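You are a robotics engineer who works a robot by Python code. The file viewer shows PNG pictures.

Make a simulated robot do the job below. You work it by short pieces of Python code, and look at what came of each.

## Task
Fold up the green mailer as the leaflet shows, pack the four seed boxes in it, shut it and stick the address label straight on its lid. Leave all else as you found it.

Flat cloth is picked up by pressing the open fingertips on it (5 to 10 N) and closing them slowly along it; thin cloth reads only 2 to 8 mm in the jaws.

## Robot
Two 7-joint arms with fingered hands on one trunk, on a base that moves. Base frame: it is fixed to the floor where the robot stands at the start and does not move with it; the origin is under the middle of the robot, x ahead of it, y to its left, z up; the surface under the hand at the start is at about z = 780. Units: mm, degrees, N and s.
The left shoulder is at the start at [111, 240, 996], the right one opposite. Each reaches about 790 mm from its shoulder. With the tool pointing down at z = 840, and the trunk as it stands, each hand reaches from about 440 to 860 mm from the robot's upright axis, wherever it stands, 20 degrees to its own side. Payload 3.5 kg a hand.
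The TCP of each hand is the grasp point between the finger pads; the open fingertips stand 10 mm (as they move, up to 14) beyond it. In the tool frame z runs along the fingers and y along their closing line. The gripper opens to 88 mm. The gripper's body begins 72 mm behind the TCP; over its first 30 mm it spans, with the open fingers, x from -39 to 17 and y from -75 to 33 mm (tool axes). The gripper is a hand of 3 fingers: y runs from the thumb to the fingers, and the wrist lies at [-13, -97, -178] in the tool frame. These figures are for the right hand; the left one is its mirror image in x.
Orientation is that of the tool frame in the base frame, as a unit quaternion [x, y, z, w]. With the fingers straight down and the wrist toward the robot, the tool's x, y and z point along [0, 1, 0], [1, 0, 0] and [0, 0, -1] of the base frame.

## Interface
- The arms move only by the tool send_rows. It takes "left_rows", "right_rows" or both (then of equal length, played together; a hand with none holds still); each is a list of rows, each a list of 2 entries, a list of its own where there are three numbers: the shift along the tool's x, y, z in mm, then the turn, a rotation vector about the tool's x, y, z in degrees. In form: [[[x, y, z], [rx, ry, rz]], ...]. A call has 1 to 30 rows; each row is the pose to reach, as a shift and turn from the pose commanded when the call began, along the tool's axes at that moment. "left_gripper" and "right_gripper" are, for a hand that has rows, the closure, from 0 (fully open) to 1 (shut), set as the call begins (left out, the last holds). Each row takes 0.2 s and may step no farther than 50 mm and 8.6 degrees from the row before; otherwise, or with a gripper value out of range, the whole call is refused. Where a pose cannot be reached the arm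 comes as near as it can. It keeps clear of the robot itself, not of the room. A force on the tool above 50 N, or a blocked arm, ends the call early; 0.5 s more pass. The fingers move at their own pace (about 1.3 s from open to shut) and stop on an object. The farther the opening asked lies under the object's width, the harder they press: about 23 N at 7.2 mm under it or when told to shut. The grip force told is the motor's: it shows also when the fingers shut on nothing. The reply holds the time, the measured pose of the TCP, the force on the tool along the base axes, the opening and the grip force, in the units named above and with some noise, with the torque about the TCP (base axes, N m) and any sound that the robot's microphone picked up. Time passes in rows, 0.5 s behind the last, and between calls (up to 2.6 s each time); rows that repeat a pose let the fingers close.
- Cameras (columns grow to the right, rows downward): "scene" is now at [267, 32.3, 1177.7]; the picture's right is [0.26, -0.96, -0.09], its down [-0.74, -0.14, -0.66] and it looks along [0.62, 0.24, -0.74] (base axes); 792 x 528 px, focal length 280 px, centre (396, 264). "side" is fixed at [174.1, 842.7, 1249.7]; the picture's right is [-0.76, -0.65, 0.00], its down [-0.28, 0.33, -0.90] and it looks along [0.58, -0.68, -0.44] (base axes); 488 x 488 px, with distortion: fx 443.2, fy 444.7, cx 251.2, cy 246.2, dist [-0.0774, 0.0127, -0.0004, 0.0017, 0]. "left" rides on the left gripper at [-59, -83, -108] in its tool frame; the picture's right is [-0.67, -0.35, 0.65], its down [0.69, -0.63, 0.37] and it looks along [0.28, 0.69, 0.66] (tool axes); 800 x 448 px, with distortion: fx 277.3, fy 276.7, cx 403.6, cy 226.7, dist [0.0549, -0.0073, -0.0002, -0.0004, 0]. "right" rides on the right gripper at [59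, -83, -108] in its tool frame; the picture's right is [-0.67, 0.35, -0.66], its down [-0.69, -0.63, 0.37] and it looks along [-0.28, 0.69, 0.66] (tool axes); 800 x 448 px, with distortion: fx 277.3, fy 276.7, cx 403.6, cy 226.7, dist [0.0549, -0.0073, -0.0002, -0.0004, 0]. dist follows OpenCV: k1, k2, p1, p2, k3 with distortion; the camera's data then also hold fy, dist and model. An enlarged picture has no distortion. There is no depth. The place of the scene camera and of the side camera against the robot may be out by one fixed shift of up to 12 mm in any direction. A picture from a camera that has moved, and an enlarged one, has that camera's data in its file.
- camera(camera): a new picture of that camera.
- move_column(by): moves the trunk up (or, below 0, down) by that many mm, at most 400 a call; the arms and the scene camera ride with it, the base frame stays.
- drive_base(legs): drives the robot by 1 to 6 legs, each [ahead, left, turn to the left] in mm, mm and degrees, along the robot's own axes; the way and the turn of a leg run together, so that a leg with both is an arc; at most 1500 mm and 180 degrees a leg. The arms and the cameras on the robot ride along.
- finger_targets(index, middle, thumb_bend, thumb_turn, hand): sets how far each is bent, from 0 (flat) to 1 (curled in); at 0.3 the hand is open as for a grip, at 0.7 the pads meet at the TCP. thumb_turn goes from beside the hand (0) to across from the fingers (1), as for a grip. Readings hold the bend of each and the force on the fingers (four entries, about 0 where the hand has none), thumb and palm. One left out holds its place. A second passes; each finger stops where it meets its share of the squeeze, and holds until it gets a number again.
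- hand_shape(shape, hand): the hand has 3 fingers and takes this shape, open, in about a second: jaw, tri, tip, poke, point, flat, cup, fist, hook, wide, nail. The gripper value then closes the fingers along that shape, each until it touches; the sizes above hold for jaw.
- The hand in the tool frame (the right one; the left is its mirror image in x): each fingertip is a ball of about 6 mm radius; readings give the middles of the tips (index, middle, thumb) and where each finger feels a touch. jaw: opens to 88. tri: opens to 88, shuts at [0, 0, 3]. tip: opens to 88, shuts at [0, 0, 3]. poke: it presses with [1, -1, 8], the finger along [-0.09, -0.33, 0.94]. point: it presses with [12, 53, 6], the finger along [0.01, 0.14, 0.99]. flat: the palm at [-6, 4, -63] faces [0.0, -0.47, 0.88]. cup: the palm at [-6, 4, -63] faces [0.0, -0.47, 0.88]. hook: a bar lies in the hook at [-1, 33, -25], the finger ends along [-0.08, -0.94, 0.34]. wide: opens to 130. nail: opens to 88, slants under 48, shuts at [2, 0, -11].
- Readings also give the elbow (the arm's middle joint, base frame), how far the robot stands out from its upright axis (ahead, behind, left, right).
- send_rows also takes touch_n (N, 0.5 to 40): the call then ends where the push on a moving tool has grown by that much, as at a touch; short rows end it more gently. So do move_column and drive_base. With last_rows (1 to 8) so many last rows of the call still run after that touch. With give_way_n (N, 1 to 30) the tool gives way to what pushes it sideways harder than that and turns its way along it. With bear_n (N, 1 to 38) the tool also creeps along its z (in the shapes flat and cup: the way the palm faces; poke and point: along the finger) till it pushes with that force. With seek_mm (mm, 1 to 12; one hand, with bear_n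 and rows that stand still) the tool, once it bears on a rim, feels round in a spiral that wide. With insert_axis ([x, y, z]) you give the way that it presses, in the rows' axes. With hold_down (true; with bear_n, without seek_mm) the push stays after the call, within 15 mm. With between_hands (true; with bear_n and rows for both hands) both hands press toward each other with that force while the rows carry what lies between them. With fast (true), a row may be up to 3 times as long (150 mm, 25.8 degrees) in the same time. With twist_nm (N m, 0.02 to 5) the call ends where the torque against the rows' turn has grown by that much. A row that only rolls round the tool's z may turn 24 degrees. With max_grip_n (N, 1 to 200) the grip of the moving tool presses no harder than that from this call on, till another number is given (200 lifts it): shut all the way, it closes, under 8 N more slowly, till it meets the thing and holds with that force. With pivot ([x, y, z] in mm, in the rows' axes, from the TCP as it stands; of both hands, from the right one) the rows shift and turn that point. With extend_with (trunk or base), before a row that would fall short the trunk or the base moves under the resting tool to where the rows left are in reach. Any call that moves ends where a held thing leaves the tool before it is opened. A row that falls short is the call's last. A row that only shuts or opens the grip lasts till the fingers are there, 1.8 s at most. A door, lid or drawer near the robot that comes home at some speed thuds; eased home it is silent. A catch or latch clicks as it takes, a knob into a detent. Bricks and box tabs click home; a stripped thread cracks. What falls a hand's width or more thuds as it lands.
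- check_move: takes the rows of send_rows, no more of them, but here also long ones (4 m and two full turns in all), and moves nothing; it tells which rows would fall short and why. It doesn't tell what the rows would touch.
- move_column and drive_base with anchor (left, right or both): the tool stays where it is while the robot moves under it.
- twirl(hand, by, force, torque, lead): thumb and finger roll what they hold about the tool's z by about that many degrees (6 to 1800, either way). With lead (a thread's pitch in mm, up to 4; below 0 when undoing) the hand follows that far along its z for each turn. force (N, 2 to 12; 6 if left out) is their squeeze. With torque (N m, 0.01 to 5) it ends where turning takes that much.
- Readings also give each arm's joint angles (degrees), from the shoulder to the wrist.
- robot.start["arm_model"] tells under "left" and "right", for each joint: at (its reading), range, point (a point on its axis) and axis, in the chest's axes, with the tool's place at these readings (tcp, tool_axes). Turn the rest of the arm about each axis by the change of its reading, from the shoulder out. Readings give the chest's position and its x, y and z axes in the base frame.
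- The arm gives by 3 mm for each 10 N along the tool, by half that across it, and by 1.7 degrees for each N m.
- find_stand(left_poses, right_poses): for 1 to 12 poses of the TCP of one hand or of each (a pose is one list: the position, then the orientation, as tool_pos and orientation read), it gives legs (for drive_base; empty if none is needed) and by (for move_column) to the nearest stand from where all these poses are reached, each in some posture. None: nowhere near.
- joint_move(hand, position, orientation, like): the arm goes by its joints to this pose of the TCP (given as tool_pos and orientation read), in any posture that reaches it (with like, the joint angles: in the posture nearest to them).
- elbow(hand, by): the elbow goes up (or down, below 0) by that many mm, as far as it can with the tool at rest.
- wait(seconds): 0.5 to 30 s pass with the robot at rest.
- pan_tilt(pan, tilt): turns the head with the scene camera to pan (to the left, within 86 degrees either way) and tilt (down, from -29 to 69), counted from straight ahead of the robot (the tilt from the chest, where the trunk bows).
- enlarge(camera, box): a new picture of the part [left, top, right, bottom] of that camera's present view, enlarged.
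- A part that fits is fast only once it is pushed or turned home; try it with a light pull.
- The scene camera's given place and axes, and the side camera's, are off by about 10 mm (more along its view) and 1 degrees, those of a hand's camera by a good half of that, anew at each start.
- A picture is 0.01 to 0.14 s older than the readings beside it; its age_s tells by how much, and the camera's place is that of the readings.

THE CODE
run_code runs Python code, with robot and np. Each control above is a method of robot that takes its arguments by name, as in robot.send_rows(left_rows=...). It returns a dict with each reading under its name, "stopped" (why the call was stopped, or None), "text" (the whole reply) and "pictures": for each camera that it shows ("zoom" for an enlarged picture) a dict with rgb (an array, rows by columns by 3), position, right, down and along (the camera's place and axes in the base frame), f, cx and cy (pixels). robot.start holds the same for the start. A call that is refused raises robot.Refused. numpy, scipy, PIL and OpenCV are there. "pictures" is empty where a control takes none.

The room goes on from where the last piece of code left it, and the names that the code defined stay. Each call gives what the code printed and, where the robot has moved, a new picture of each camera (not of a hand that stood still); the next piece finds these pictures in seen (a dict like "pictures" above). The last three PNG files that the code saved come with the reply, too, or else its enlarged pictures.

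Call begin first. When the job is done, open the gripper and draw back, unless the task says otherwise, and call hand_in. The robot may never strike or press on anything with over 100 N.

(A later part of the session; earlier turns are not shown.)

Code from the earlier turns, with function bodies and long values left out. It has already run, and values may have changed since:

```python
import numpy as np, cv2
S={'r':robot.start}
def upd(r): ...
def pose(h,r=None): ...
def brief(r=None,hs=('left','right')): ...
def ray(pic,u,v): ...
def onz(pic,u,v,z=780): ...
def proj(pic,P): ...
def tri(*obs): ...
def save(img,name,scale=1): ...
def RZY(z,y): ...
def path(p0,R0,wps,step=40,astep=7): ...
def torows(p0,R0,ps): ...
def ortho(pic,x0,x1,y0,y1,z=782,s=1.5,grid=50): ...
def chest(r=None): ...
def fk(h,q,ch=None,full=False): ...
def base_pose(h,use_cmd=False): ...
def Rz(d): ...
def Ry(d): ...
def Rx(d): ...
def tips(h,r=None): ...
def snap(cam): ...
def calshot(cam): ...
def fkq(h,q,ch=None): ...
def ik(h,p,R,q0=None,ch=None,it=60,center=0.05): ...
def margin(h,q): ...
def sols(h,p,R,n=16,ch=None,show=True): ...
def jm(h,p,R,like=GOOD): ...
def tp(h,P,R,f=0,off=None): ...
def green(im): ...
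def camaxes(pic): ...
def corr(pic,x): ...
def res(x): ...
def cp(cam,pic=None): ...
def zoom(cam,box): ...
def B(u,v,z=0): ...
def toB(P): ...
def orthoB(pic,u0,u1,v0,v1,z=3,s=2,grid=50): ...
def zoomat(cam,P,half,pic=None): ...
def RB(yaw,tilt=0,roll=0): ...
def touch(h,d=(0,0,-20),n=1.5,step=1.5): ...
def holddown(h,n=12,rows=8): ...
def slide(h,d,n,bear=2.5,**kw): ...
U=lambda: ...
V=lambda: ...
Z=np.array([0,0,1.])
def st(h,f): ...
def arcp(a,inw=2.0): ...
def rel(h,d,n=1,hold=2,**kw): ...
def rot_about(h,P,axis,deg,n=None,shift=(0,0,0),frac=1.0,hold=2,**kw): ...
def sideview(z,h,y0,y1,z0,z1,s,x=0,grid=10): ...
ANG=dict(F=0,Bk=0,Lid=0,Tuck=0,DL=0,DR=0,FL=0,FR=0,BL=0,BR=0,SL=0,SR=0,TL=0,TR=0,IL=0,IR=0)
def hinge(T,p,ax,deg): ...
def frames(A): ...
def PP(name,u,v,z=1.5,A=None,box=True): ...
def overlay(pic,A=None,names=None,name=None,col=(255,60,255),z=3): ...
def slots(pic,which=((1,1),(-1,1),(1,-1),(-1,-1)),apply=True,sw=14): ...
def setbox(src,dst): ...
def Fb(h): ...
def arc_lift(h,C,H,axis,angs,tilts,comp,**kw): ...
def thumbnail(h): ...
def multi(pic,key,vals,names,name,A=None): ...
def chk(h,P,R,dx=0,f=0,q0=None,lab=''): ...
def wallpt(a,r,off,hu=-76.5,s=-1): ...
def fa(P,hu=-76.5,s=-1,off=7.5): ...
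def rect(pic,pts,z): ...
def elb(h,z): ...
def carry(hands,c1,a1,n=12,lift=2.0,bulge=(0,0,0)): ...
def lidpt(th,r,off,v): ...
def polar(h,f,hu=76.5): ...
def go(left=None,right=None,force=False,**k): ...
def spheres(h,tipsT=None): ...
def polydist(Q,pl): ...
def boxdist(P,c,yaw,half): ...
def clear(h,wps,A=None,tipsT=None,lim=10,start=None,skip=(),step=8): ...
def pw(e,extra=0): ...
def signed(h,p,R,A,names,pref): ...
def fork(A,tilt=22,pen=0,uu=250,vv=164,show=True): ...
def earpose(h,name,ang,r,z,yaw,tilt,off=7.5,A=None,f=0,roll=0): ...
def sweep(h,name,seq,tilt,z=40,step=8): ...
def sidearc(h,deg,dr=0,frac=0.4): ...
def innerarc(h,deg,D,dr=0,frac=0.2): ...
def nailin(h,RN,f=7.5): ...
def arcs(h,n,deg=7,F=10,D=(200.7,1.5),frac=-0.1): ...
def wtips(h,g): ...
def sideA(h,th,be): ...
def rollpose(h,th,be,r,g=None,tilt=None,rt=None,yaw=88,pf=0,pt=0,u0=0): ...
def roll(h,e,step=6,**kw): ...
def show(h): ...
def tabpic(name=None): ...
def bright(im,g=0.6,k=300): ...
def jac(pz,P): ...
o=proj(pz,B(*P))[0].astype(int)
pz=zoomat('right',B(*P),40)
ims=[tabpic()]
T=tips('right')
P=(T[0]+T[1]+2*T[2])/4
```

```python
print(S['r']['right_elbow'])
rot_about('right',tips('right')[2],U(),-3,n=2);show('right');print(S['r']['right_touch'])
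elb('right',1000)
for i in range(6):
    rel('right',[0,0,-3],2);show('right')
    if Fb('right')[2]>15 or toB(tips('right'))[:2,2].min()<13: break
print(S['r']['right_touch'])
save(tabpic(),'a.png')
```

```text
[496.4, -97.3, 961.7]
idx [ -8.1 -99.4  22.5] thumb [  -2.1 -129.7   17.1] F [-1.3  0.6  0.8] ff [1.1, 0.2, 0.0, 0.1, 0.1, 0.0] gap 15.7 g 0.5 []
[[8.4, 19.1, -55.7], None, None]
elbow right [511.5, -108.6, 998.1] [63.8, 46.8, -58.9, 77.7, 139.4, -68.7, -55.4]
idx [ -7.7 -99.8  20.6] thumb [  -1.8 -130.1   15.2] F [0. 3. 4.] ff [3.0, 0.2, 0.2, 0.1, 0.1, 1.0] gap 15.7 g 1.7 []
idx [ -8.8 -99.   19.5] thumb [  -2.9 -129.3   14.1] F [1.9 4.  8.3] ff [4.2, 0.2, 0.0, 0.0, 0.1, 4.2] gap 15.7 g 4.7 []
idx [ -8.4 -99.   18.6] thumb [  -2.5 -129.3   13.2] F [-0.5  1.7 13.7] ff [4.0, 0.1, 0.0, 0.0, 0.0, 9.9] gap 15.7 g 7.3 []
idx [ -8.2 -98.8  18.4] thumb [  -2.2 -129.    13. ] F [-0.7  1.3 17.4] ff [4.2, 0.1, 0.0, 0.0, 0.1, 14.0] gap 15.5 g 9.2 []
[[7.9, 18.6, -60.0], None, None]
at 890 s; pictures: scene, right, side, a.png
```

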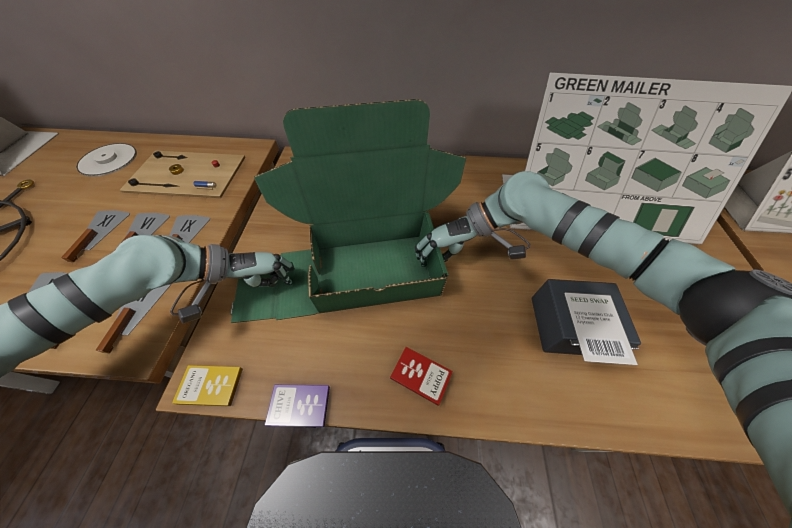

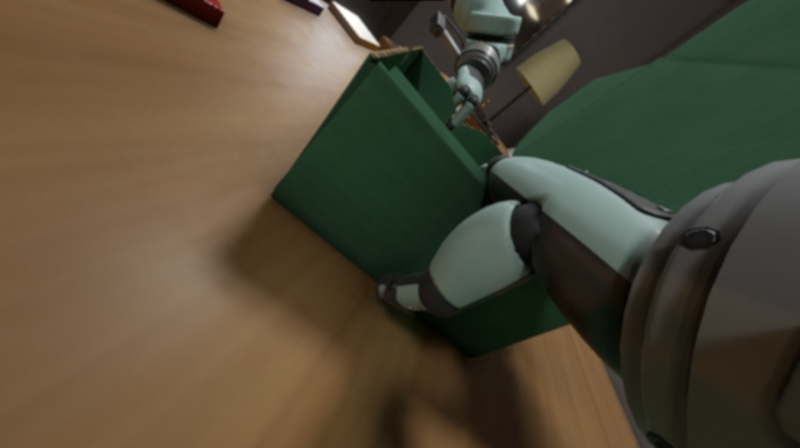

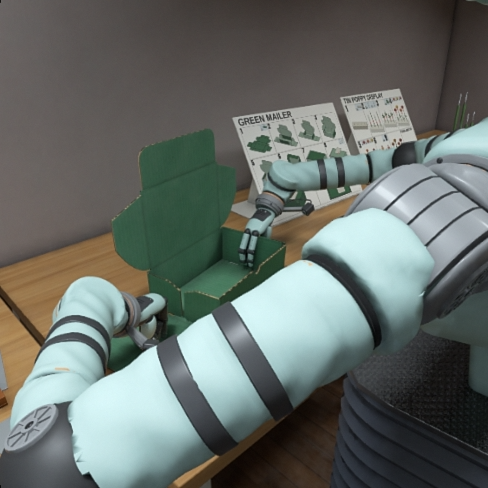

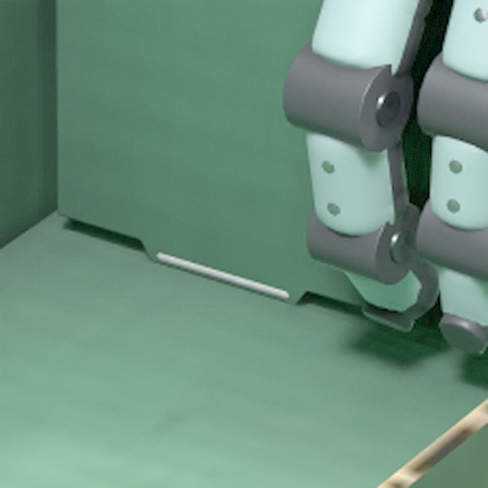

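```python
ims=[]
for mg in (7.5,12,17,22):
    rel('right',[0,0,0],2,hold=4,right_gripper=1.0,max_grip_n=mg);show('right');ims.append(tabpic())
    if 'click' in S['r']['text']: break
while len(ims)<4: ims.append(ims[-1]*0)
save(np.vstack([np.hstack(ims[:2]),np.hstack(ims[2:])]),'a.png')
```

```text
idx [  -7.3 -103.6   19. ] thumb [  -3.7 -127.2   12. ] F [ 0.2  2.  18.5] ff [7.0, 2.7, 0.0, 0.0, 5.4, 18.3] gap 14.2 g 7.3 []
idx [  -8.5 -104.9   18.1] thumb [  -3.2 -126.2   13.4] F [ 1.7  1.1 18.5] ff [9.7, 4.3, 0.1, 0.0, 9.1, 17.9] gap 12.8 g 12.2 []
idx [  -8.2 -106.3   19. ] thumb [  -3.5 -126.7   13.5] F [ 0.6  0.6 20.2] ff [12.7, 5.4, 0.0, 0.0, 13.8, 19.1] gap 12.3 g 17.6 []
idx [  -9.  -107.5   18.6] thumb [  -4.  -126.3   14.1] F [ 0.3  1.5 19.5] ff [16.1, 5.5, 0.0, 0.0, 18.0, 20.2] gap 9.5 g 22.0 []
at 895 s; pictures: scene, right, side, a.png
```

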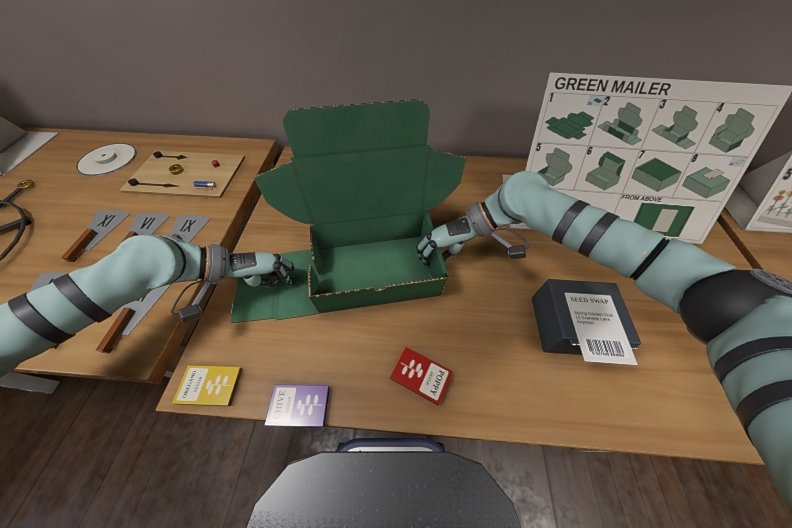

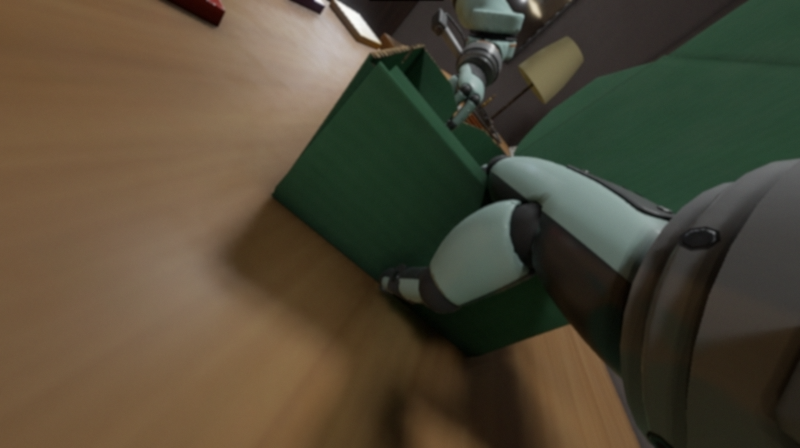

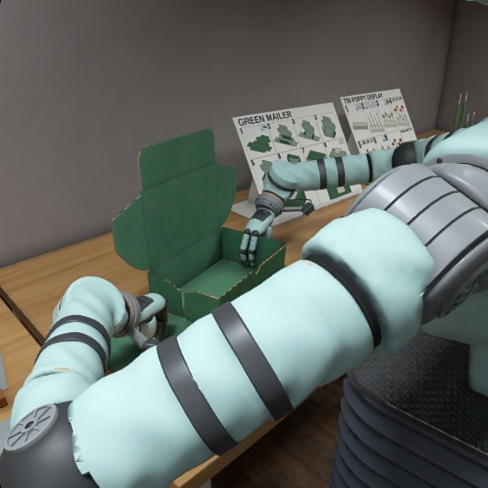

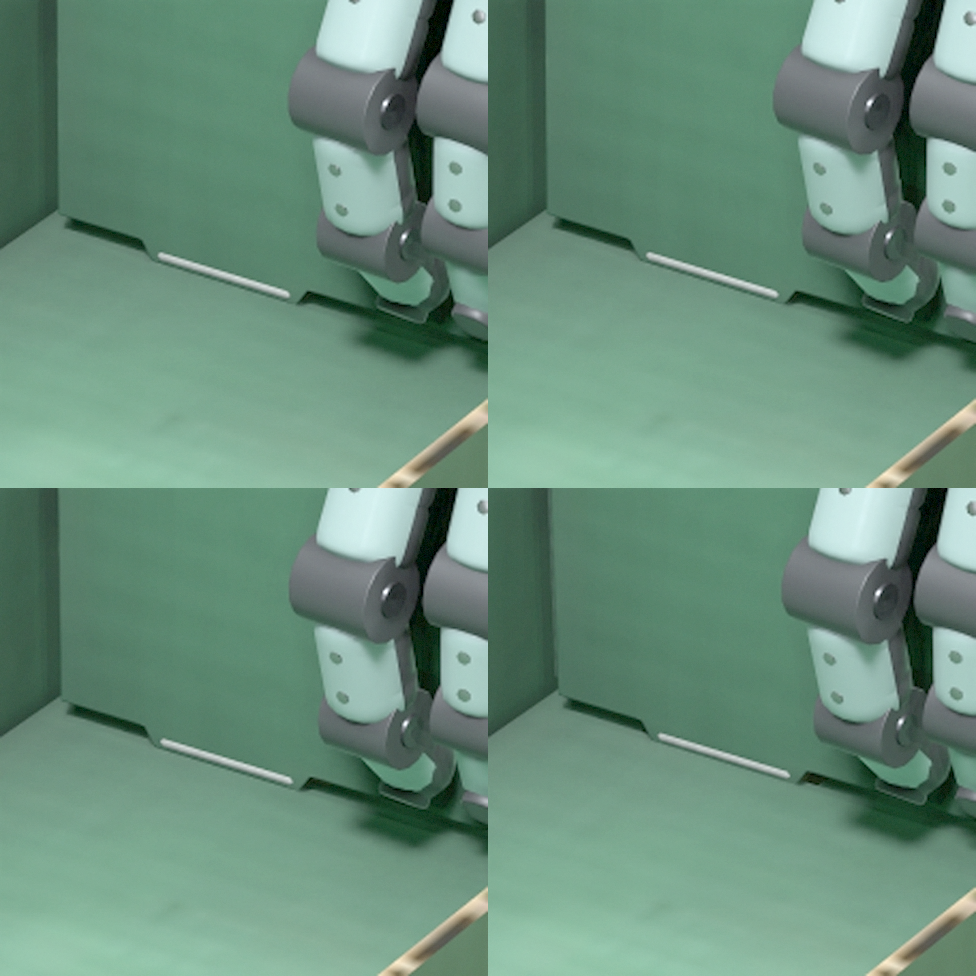

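```python
ims=[]
for d in ([0,0,0],[0,-1,0],[0,-1,0.5],[0,0,1.5]):
    rel('right',d,2,hold=4,right_gripper=1.0,max_grip_n=30);show('right');ims.append(tabpic())
    if 'click' in S['r']['text']: break
while len(ims)<4: ims.append(ims[-1]*0)
save(np.vstack([np.hstack(ims[:2]),np.hstack(ims[2:])]),'a.png')
```

```text
idx [  -6.4 -107.6   18.4] thumb [  -3.8 -125.9   13.3] F [ 0.6  0.4 20.2] ff [17.5, 5.5, 0.0, 0.0, 20.0, 21.0] gap 9.5 g 22.8 []
idx [  -6.2 -108.1   17.5] thumb [  -3.6 -126.    13.3] F [-1.6  2.7 17.4] ff [17.9, 5.0, 0.1, 0.0, 19.4, 20.3] gap 9.4 g 22.5 []
idx [  -6.3 -108.4   17.5] thumb [  -2.7 -125.8   15. ] F [-1.1  4.1 18.5] ff [18.9, 5.0, 0.0, 0.0, 18.3, 20.7] gap 9.5 g 22.8 []
idx [  -6.4 -108.9   17.8] thumb [  -2.9 -126.2   15.3] F [-0.6  4.6 15.4] ff [18.9, 4.9, 0.0, 0.0, 17.8, 19.6] gap 9.4 g 23.5 []
at 901 s; pictures: scene, side, a.png
```

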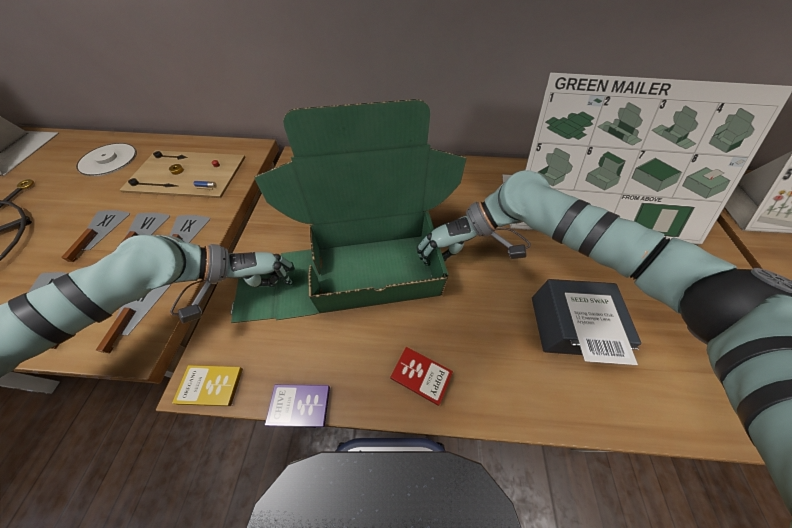

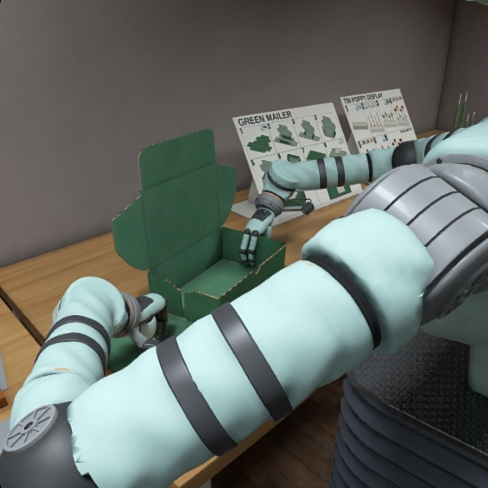

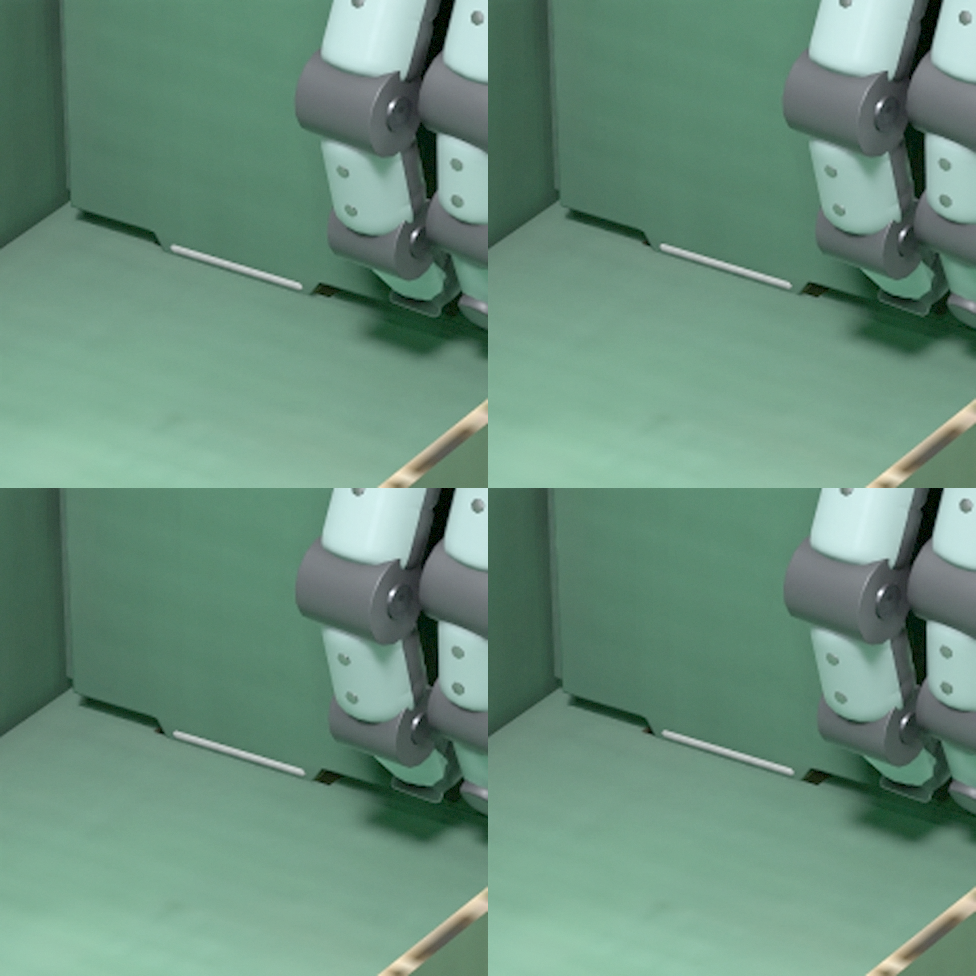

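```python
ims=[]
for d in ([0,0,0],[0,0,0],[0,0.5,-4],[0,0.5,-3]):
    rel('right',d,2,hold=6);show('right');ims.append(tabpic())
    if 'click' in S['r']['text']: break
while len(ims)<4: ims.append(ims[-1]*0)
save(np.vstack([np.hstack(ims[:2]),np.hstack(ims[2:])]),'a.png')
```

```text
idx [  -6.4 -108.9   17.8] thumb [  -2.9 -126.2   15.3] F [-1.6  5.3 15.7] ff [19.1, 4.9, 0.0, 0.1, 17.8, 19.6] gap 9.4 g 22.7 []
idx [  -6.4 -108.9   17.8] thumb [  -2.9 -126.2   15.3] F [-1.   5.7 16.2] ff [19.0, 4.9, 0.0, 0.0, 17.8, 19.6] gap 9.4 g 22.9 []
idx [  -6.3 -108.7   17.6] thumb [  -3.6 -127.    15. ] F [-2.3  2.1 23.2] ff [18.9, 4.7, 0.0, 0.0, 20.0, 23.7] gap 9.4 g 22.8 []
idx [  -6.3 -108.6   17.4] thumb [  -3.6 -126.9   14.8] F [-1.5  1.1 29.7] ff [19.5, 4.8, 0.0, 0.0, 20.7, 27.9] gap 9.4 g 23.4 []
at 908 s; pictures: scene, side, a.png
```

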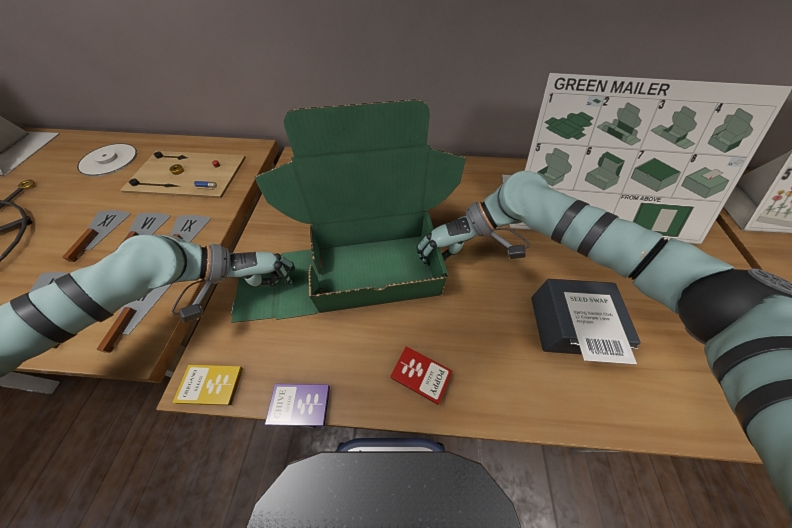

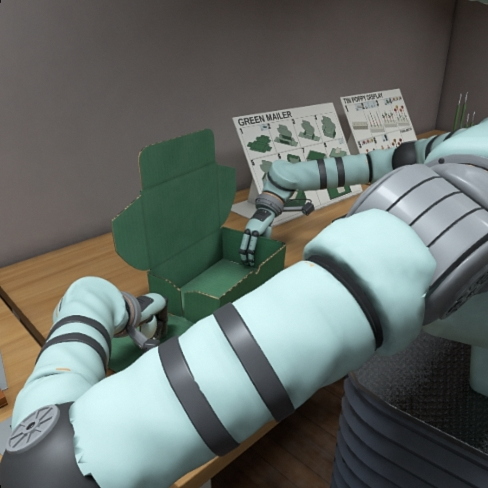

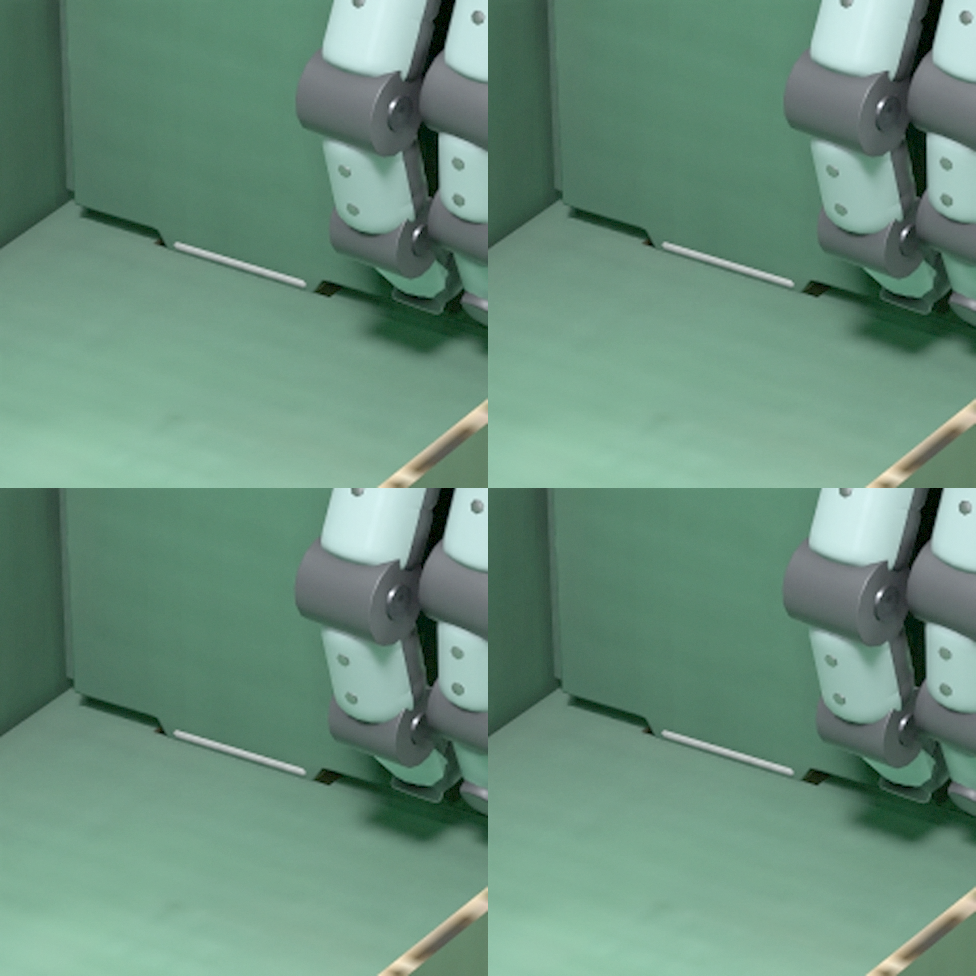

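```python
Z0=zoomat('side',B(42,-114,5),10)
def bead():
    pz=zoomat('side',B(42,-114,5),10);im=pz['rgb'].astype(float)
    sub=im[215:310,135:315];m=np.clip(sub.min(2)-np.median(sub[...,0])-25,0,None)*(np.abs(sub[...,1]-sub[...,0])<22)
    yy,xx=np.mgrid[215:310,135:315];m[m<0.35*m.max()]=0
    c=np.array([(m*xx).sum(),(m*yy).sum()])/m.sum()
    d=np.linalg.solve(np.array([[-3.3,0.3],[2.9,-6.0]]),c-B0) if 'B0' in globals() else c
    print('   bead',c.round(1),'dv,dz',d.round(2));return c
B0=bead();
for i in range(5):
    rel('right',[0,0,3.5],2,hold=3);show('right');c=bead()
    if c[0]-B0[0]>1.8: break
save(tabpic(),'a.png')
```

```text
bead [241.1 264. ] dv,dz [241.1 264. ]
idx [  -6.3 -108.6   17.5] thumb [  -3.6 -126.9   14.9] F [-2.1  1.6 24.9] ff [18.9, 4.8, 0.0, 0.1, 20.3, 24.8] gap 9.4 g 22.8 []
   bead [241. 264.] dv,dz [0. 0.]
idx [  -6.8 -109.3   17.8] thumb [  -4.  -125.6   14.4] F [-2.6  3.5 13.7] ff [18.3, 5.2, 0.0, 0.0, 19.9, 15.6] gap 9.1 g 22.8 []
   bead [246.6 263.6] dv,dz [-1.8 -0.8]
at 910 s; pictures: scene, side, a.png
```

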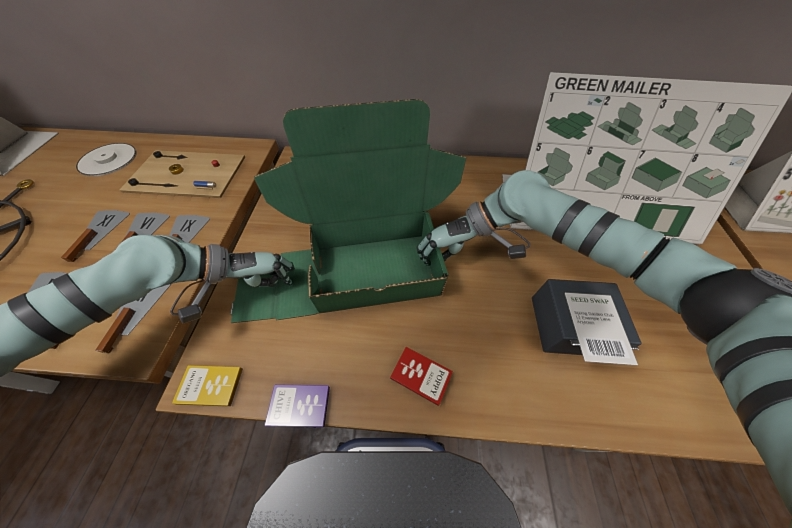

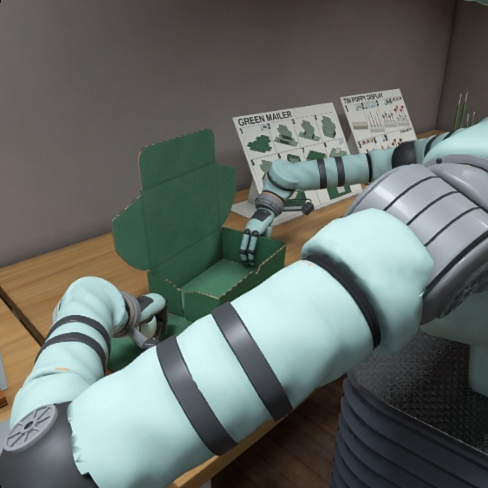

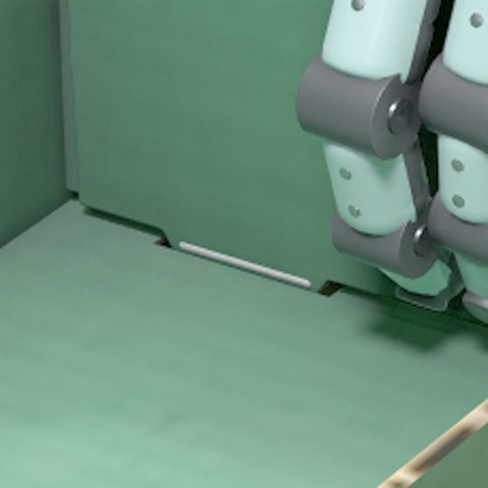

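```python
for i in range(5):
    rel('right',[0,0,-3],2,hold=3);show('right');c=bead()
    if 'click' in S['r']['text'] or Fb('right')[2]>34: break
save(tabpic(),'a.png')
```

```text
idx [  -7.3 -109.    17.6] thumb [  -4.5 -125.3   14.2] F [-2.6  2.1 21.4] ff [19.1, 5.2, 0.1, 0.1, 21.4, 18.9] gap 9.1 g 23.3 []
   bead [246.3 264.7] dv,dz [-1.7 -0.9]
idx [  -7.2 -109.    17.2] thumb [  -4.4 -125.3   13.8] F [-3.3  1.8 25.1] ff [19.7, 5.2, 0.1, 0.0, 22.6, 21.1] gap 9.1 g 23.1 ['heard: click, click']
   bead [245.9 266.4] dv,dz [-1.6 -1.1]
at 913 s; pictures: scene, side, a.png
```

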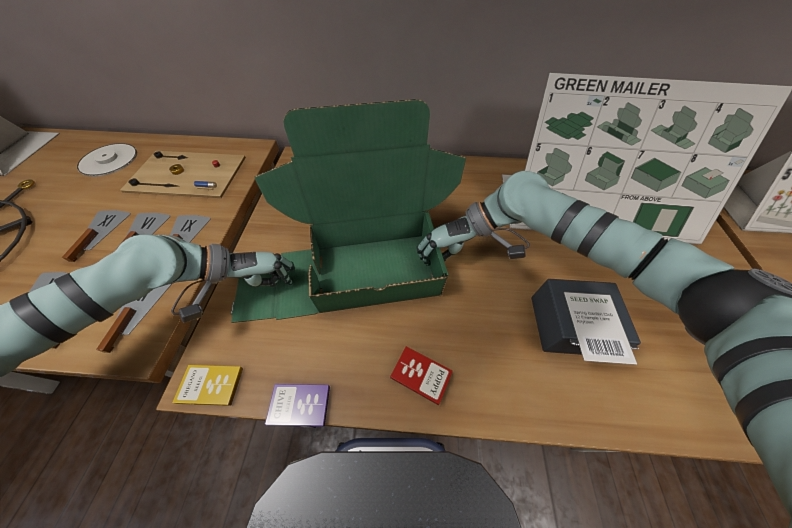

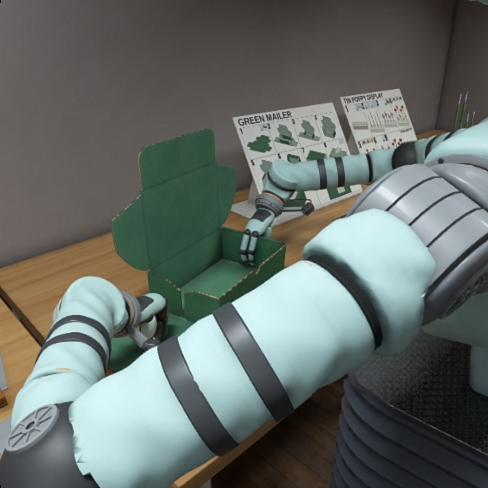

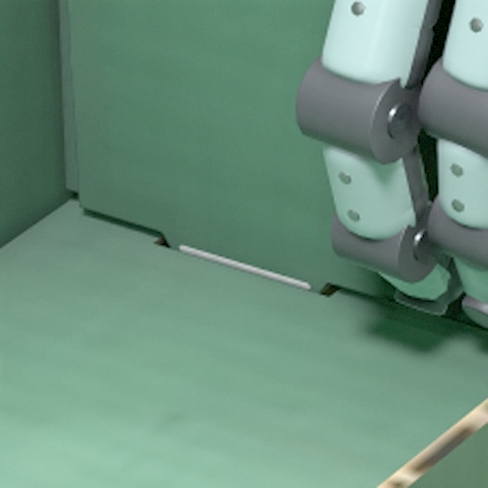

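```python
rel('right',[0,0,-2],2,hold=3,max_grip_n=8);show('right');bead()
for i in range(4):
    rel('right',[0,0,-2.5],2,hold=3);show('right');c=bead()
    if Fb('right')[2]>35: break
upd(robot.wait(seconds=3));bead()
ims=[tabpic()]
rel('right',[0,0,0],2,hold=3,right_gripper=0.8);show('right');bead()
rel('right',[0,0,14],5);show('right');bead()
rel('right',[0,0,25],4);show('right');bead()
ims.append(tabpic());save(np.hstack(ims),'a.png')
```

```text
idx [  -7.7 -108.2   17.4] thumb [  -4.  -126.2   13.4] F [-2.7  1.9 28.3] ff [10.5, 0.9, 0.0, 0.0, 7.8, 23.1] gap 11.7 g 8.0 []
   bead [246.  266.6] dv,dz [-1.6 -1.2]
idx [  -6.7 -107.7   16.3] thumb [  -3.7 -125.6   11.6] F [ 0.2  0.3 35.3] ff [10.7, 0.9, 0.0, 0.0, 8.6, 26.5] gap 11.7 g 8.1 []
   bead [246.  268.1] dv,dz [-1.6 -1.5]
   bead [246.2 268.4] dv,dz [-1.7 -1.6]
idx [ -4.2 -95.1  18.5] thumb [  -1.  -133.8    9.5] F [-0.2  2.1  2.9] ff [1.5, 0.0, 0.1, 0.1, 0.0, 2.0] gap 23.3 g 0.1 []
   bead [236.6 266.3] dv,dz [1.4 0.3]
idx [ -7.1 -96.3  19.3] thumb [  -3.5 -135.6    9.4] F [2.6 1.6 8.5] ff [2.9, 0.0, 0.0, 0.0, 0.1, 6.3] gap 26.9 g 0.0 []
   bead [237.2 266.3] dv,dz [1.2 0.2]
idx [ -6.6 -99.   40.9] thumb [  -4.  -137.2   31.8] F [-0.7  0.4 -0.2] ff [0.0, 0.1, 0.0, 0.0, 0.0, 0.0] gap 26.8 g 0.1 []
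   bead [238.1 266.6] dv,dz [ 0.9 -0. ]
at 926 s; pictures: scene, right, side, a.png
```

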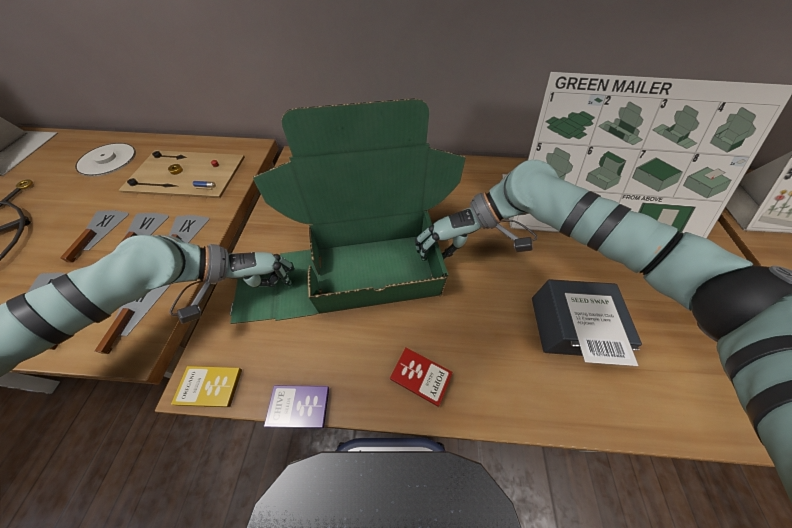

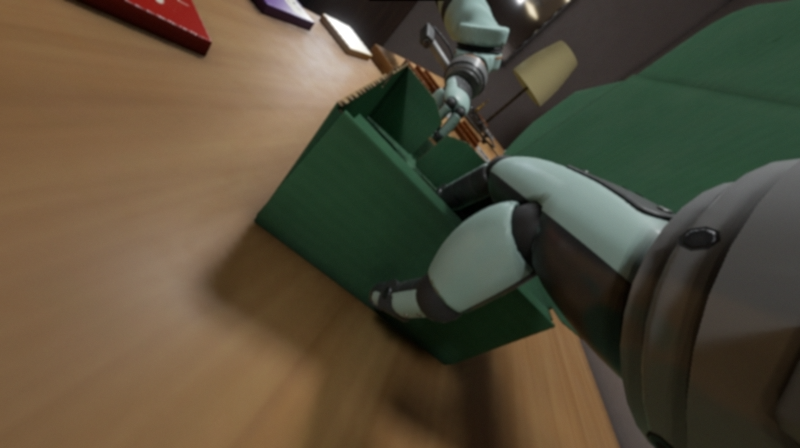

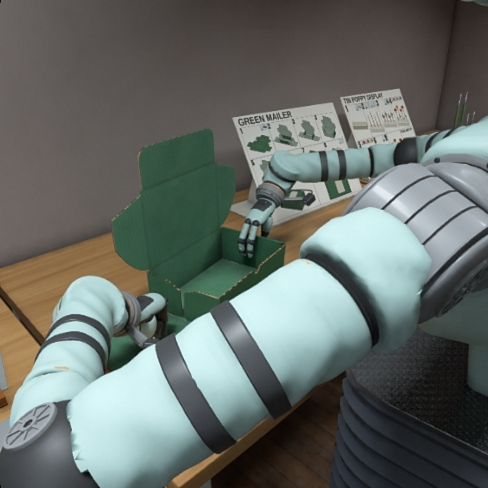

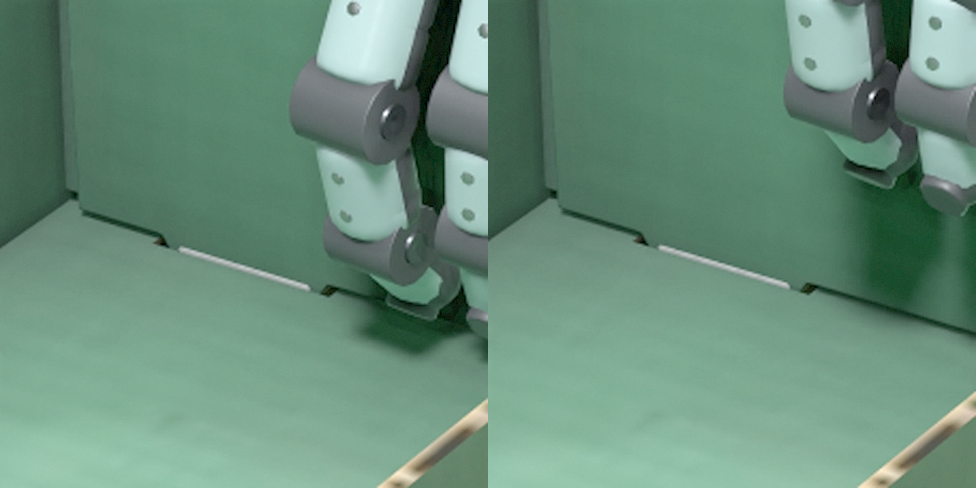

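```python
ANG.update(SR=90,TR=90,IR=90,FR=90,BR=90)
Rh=RB(88,10)
go(right=[(B(0,-117,34),Rh)],step=5,hold=1,quiet=True);show('right')
rel('right',[0,0,0],2,hold=4,right_gripper=1.0,max_grip_n=10);show('right')
holddown('right',14);show('right');print(S['r']['right_elbow'])
rel('left',[0,0,30],3)
go(left=[(B(-5,265,120),RB(-82,8))],step=20,quiet=True)
thumbnail('left')
ps=zoomat('scene',B(0,60,30),75);slots(ps,which=((1,1),),sw=10,apply=False);overlay(ps,name='a.png')
w=tp('left',B(0,293,7),RB(-82,11),2);clear('left',[w],start=w,lim=30);chk('left',B(0,293,7),RB(-82,11),f=2)
print(B(0,293,0))
```

```text
idx [ -5.5 -96.9  34.5] thumb [  -2.4 -135.8   28.8] F [-0.5  0.1  0.3] ff [0.1, 0.0, 0.1, 0.0, 0.0, 0.0] gap 26.8 g 0.0 []
idx [  -6.7 -108.4   33.2] thumb [  -1.7 -125.6   30.8] F [-0.5  0.5  0.4] ff [5.6, 4.0, 0.1, 0.1, 8.9, 0.0] gap 5.6 g 9.6 []
t 931.0 stopped: None
  right p [715.5, 193.2, 809.8] z [-0.02, 0.18, -0.98] y [-0.12, 0.98, 0.18] F [-0.7, -4.1, 13.3] gap 6.1 g 9.2 ff [6.4, 4.0, 0.1, 0.1, 13.4, 0.0]
idx [  -5.8 -109.1   29.7] thumb [  -0.8 -126.3   27.3] F [-1.3 -4.  13.3] ff [6.4, 4.0, 0.1, 0.1, 13.4, 0.0] gap 6.1 g 9.2 []
[516.2, -105.8, 1008.7]
[[-5.1, -1.8, -27.8], [7.6, -2.8, -40.1], [-1.4, -29.5, -11.2]]
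(1, 1) 0.73 [0.7 0.7]; 
  clear left {'IL': (7.0, 'th3', '1/1'), 'table': (0.5, 'th3', '1/1'), 'next': (27.6, 'th1', '1/1')}
 [ 24.  58. -16.  94. 123. -76. -43.] err 0 mg 41 elb [363. 766. 949.] wr [641. 696. 937.] cam [580. 650. 871.]
[655.5 598.4 779. ]
at 940 s; pictures: scene, right, left, side, a.png
```

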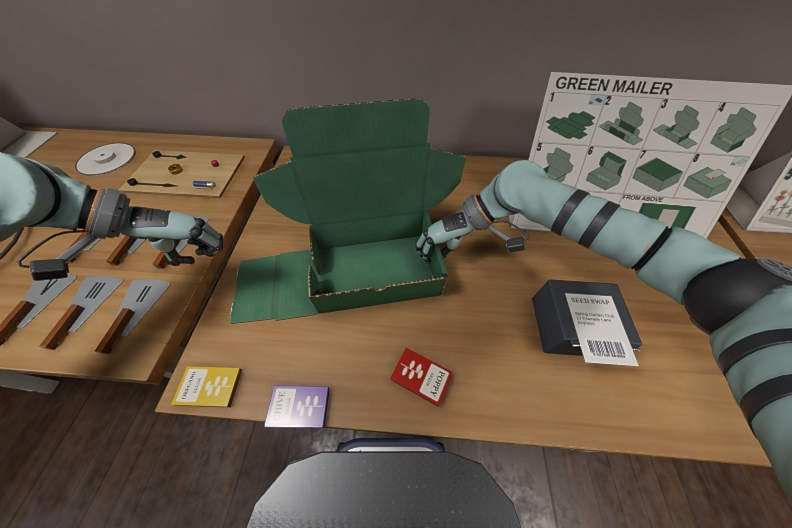

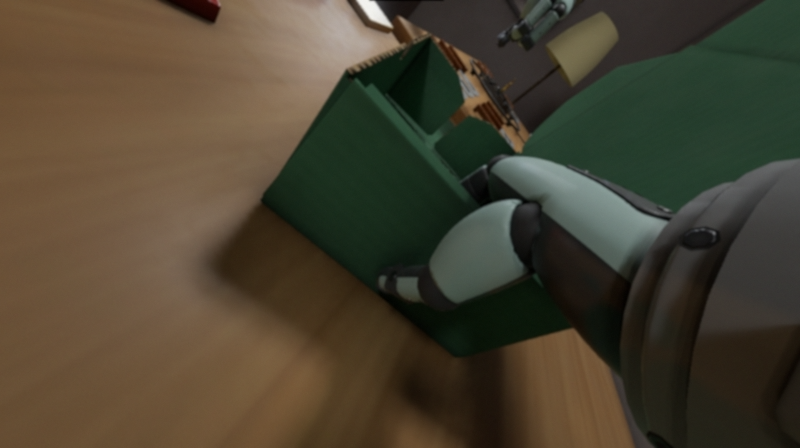

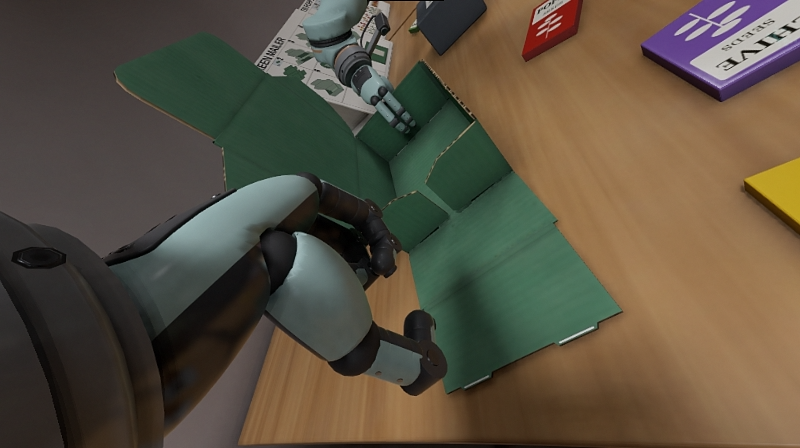

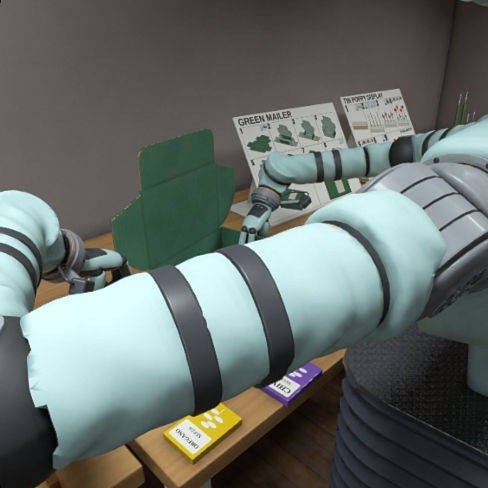

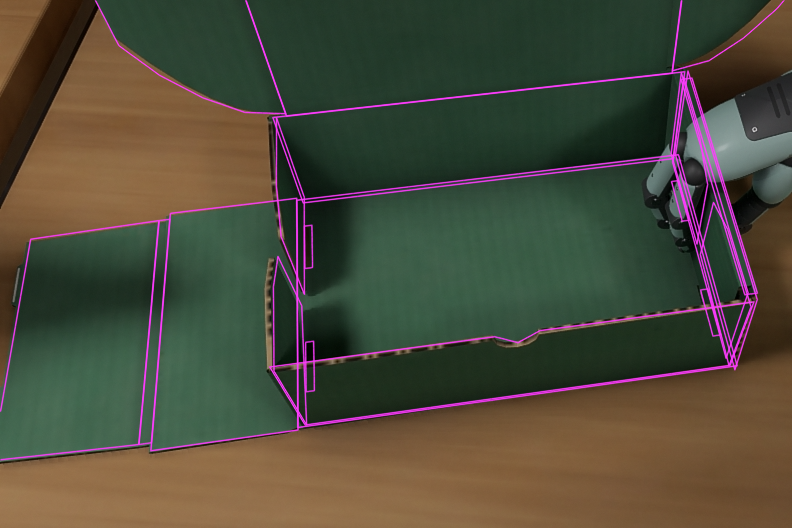

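```python
def nailin(h,RN,f=7.5):
    s=1 if h=='left' else -1
    w0=tp(h,B(0,292*s,7),RN,2)
    go(**{h:[(w0[0]+Z*55,RN)]},step=20,quiet=True);print(S['r'][h+'_elbow'])
    go(**{h:[(w0[0]+Z*8,RN,12)]},step=20,touch_n=4,quiet=True)
    touch(h,(0,0,-18),1.5);st(h,2)
    rel(h,[0,-5*s,0],3,bear_n=1.5)
    for i in range(9):
        rel(h,[0,-2*s,0],2,bear_n=1.5);st(h,2)
        if s*Fb(h)[1]>f: break
nailin('left',RB(-84,11))
for d in ([0,-1.2,4],[0,-1.5,6]):
    rel('left',d,3);st('left',2)
show('right')
pl=zoomat('left',B(0,280,10),90);save(pl['rgb'],'a.png')
```

```text
[381.0, 799.9, 1034.2]
t 946.1 stopped: stopped in row 6 (left hand): the force on the tool changed by as much as was asked; the commanded pose now lies on the row's line, as far along as the tool got
  left p [664.7, 568.2, 780.8] z [0.05, -0.19, -0.98] y [0.24, -0.95, 0.19] F [-0.7, -0.6, -0.3] gap 29.2 g 0.0 ff [0.0, 0.1, 0.0, 0.0, 0.5, 0.1]
    left off target [-1.3  0.4 11.1] 0.0 deg; joints [32.1, 70.4, -34.9, 94.3, 133.4, -62.0, -54.0]
left tip [  1.9 292.6   7.9] tcp [  4.7 261.8   1.8] F [-0.8 -0.5 -0.3] ff [0.0, 0.1, 0.0, 0.0, 0.5, 0.1] [None, None, [2.9, -32.2, -4.8]] stopped in row 6 (left hand): the force on the tool changed 
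left tip [  1.8 284.4   6.3] tcp [  4.7 253.8   1.6] F [-0.6  1.9  1.6] ff [0.0, 0.1, 0.0, 0.0, 3.0, 0.1] [None, None, [-1.2, -25.9, -7.1]] None
left tip [  2.5 286.1   8.5] tcp [  6.5 254.6   3. ] F [-0.8  4.6  1.5] ff [0.1, 0.0, 0.0, 0.0, 5.6, 0.0] [None, None, [-1.2, -25.4, -6.0]] None
left tip [  0.  284.3   8.4] tcp [  3.8 252.    3.4] F [0.1 8.2 1.7] ff [0.1, 0.1, 0.1, 0.1, 7.8, 0.1] [None, None, [-0.8, -28.9, -5.5]] None
left tip [  0.9 285.   12.1] tcp [  5.4 252.5   7.1] F [0.3 7.3 0.5] ff [0.0, 0.1, 0.0, 0.0, 7.3, 0.0] [None, None, [-1.3, -28.3, -5.4]] None
left tip [  0.9 283.5  17.8] tcp [  5.3 251.   13.7] F [ 0.5  9.5 -0.2] ff [0.0, 0.0, 0.0, 0.0, 9.8, 0.1] [None, None, [-0.3, -28.9, -4.3]] None
idx [  -4.3 -108.6   17.1] thumb [  -1.  -125.9   15.2] F [ 0.8 -6.4 11.8] ff [5.0, 2.5, 0.0, 0.0, 14.9, 0.2] gap 6.6 g 9.8 []
at 953 s; pictures: scene, right, left, side, a.png
```

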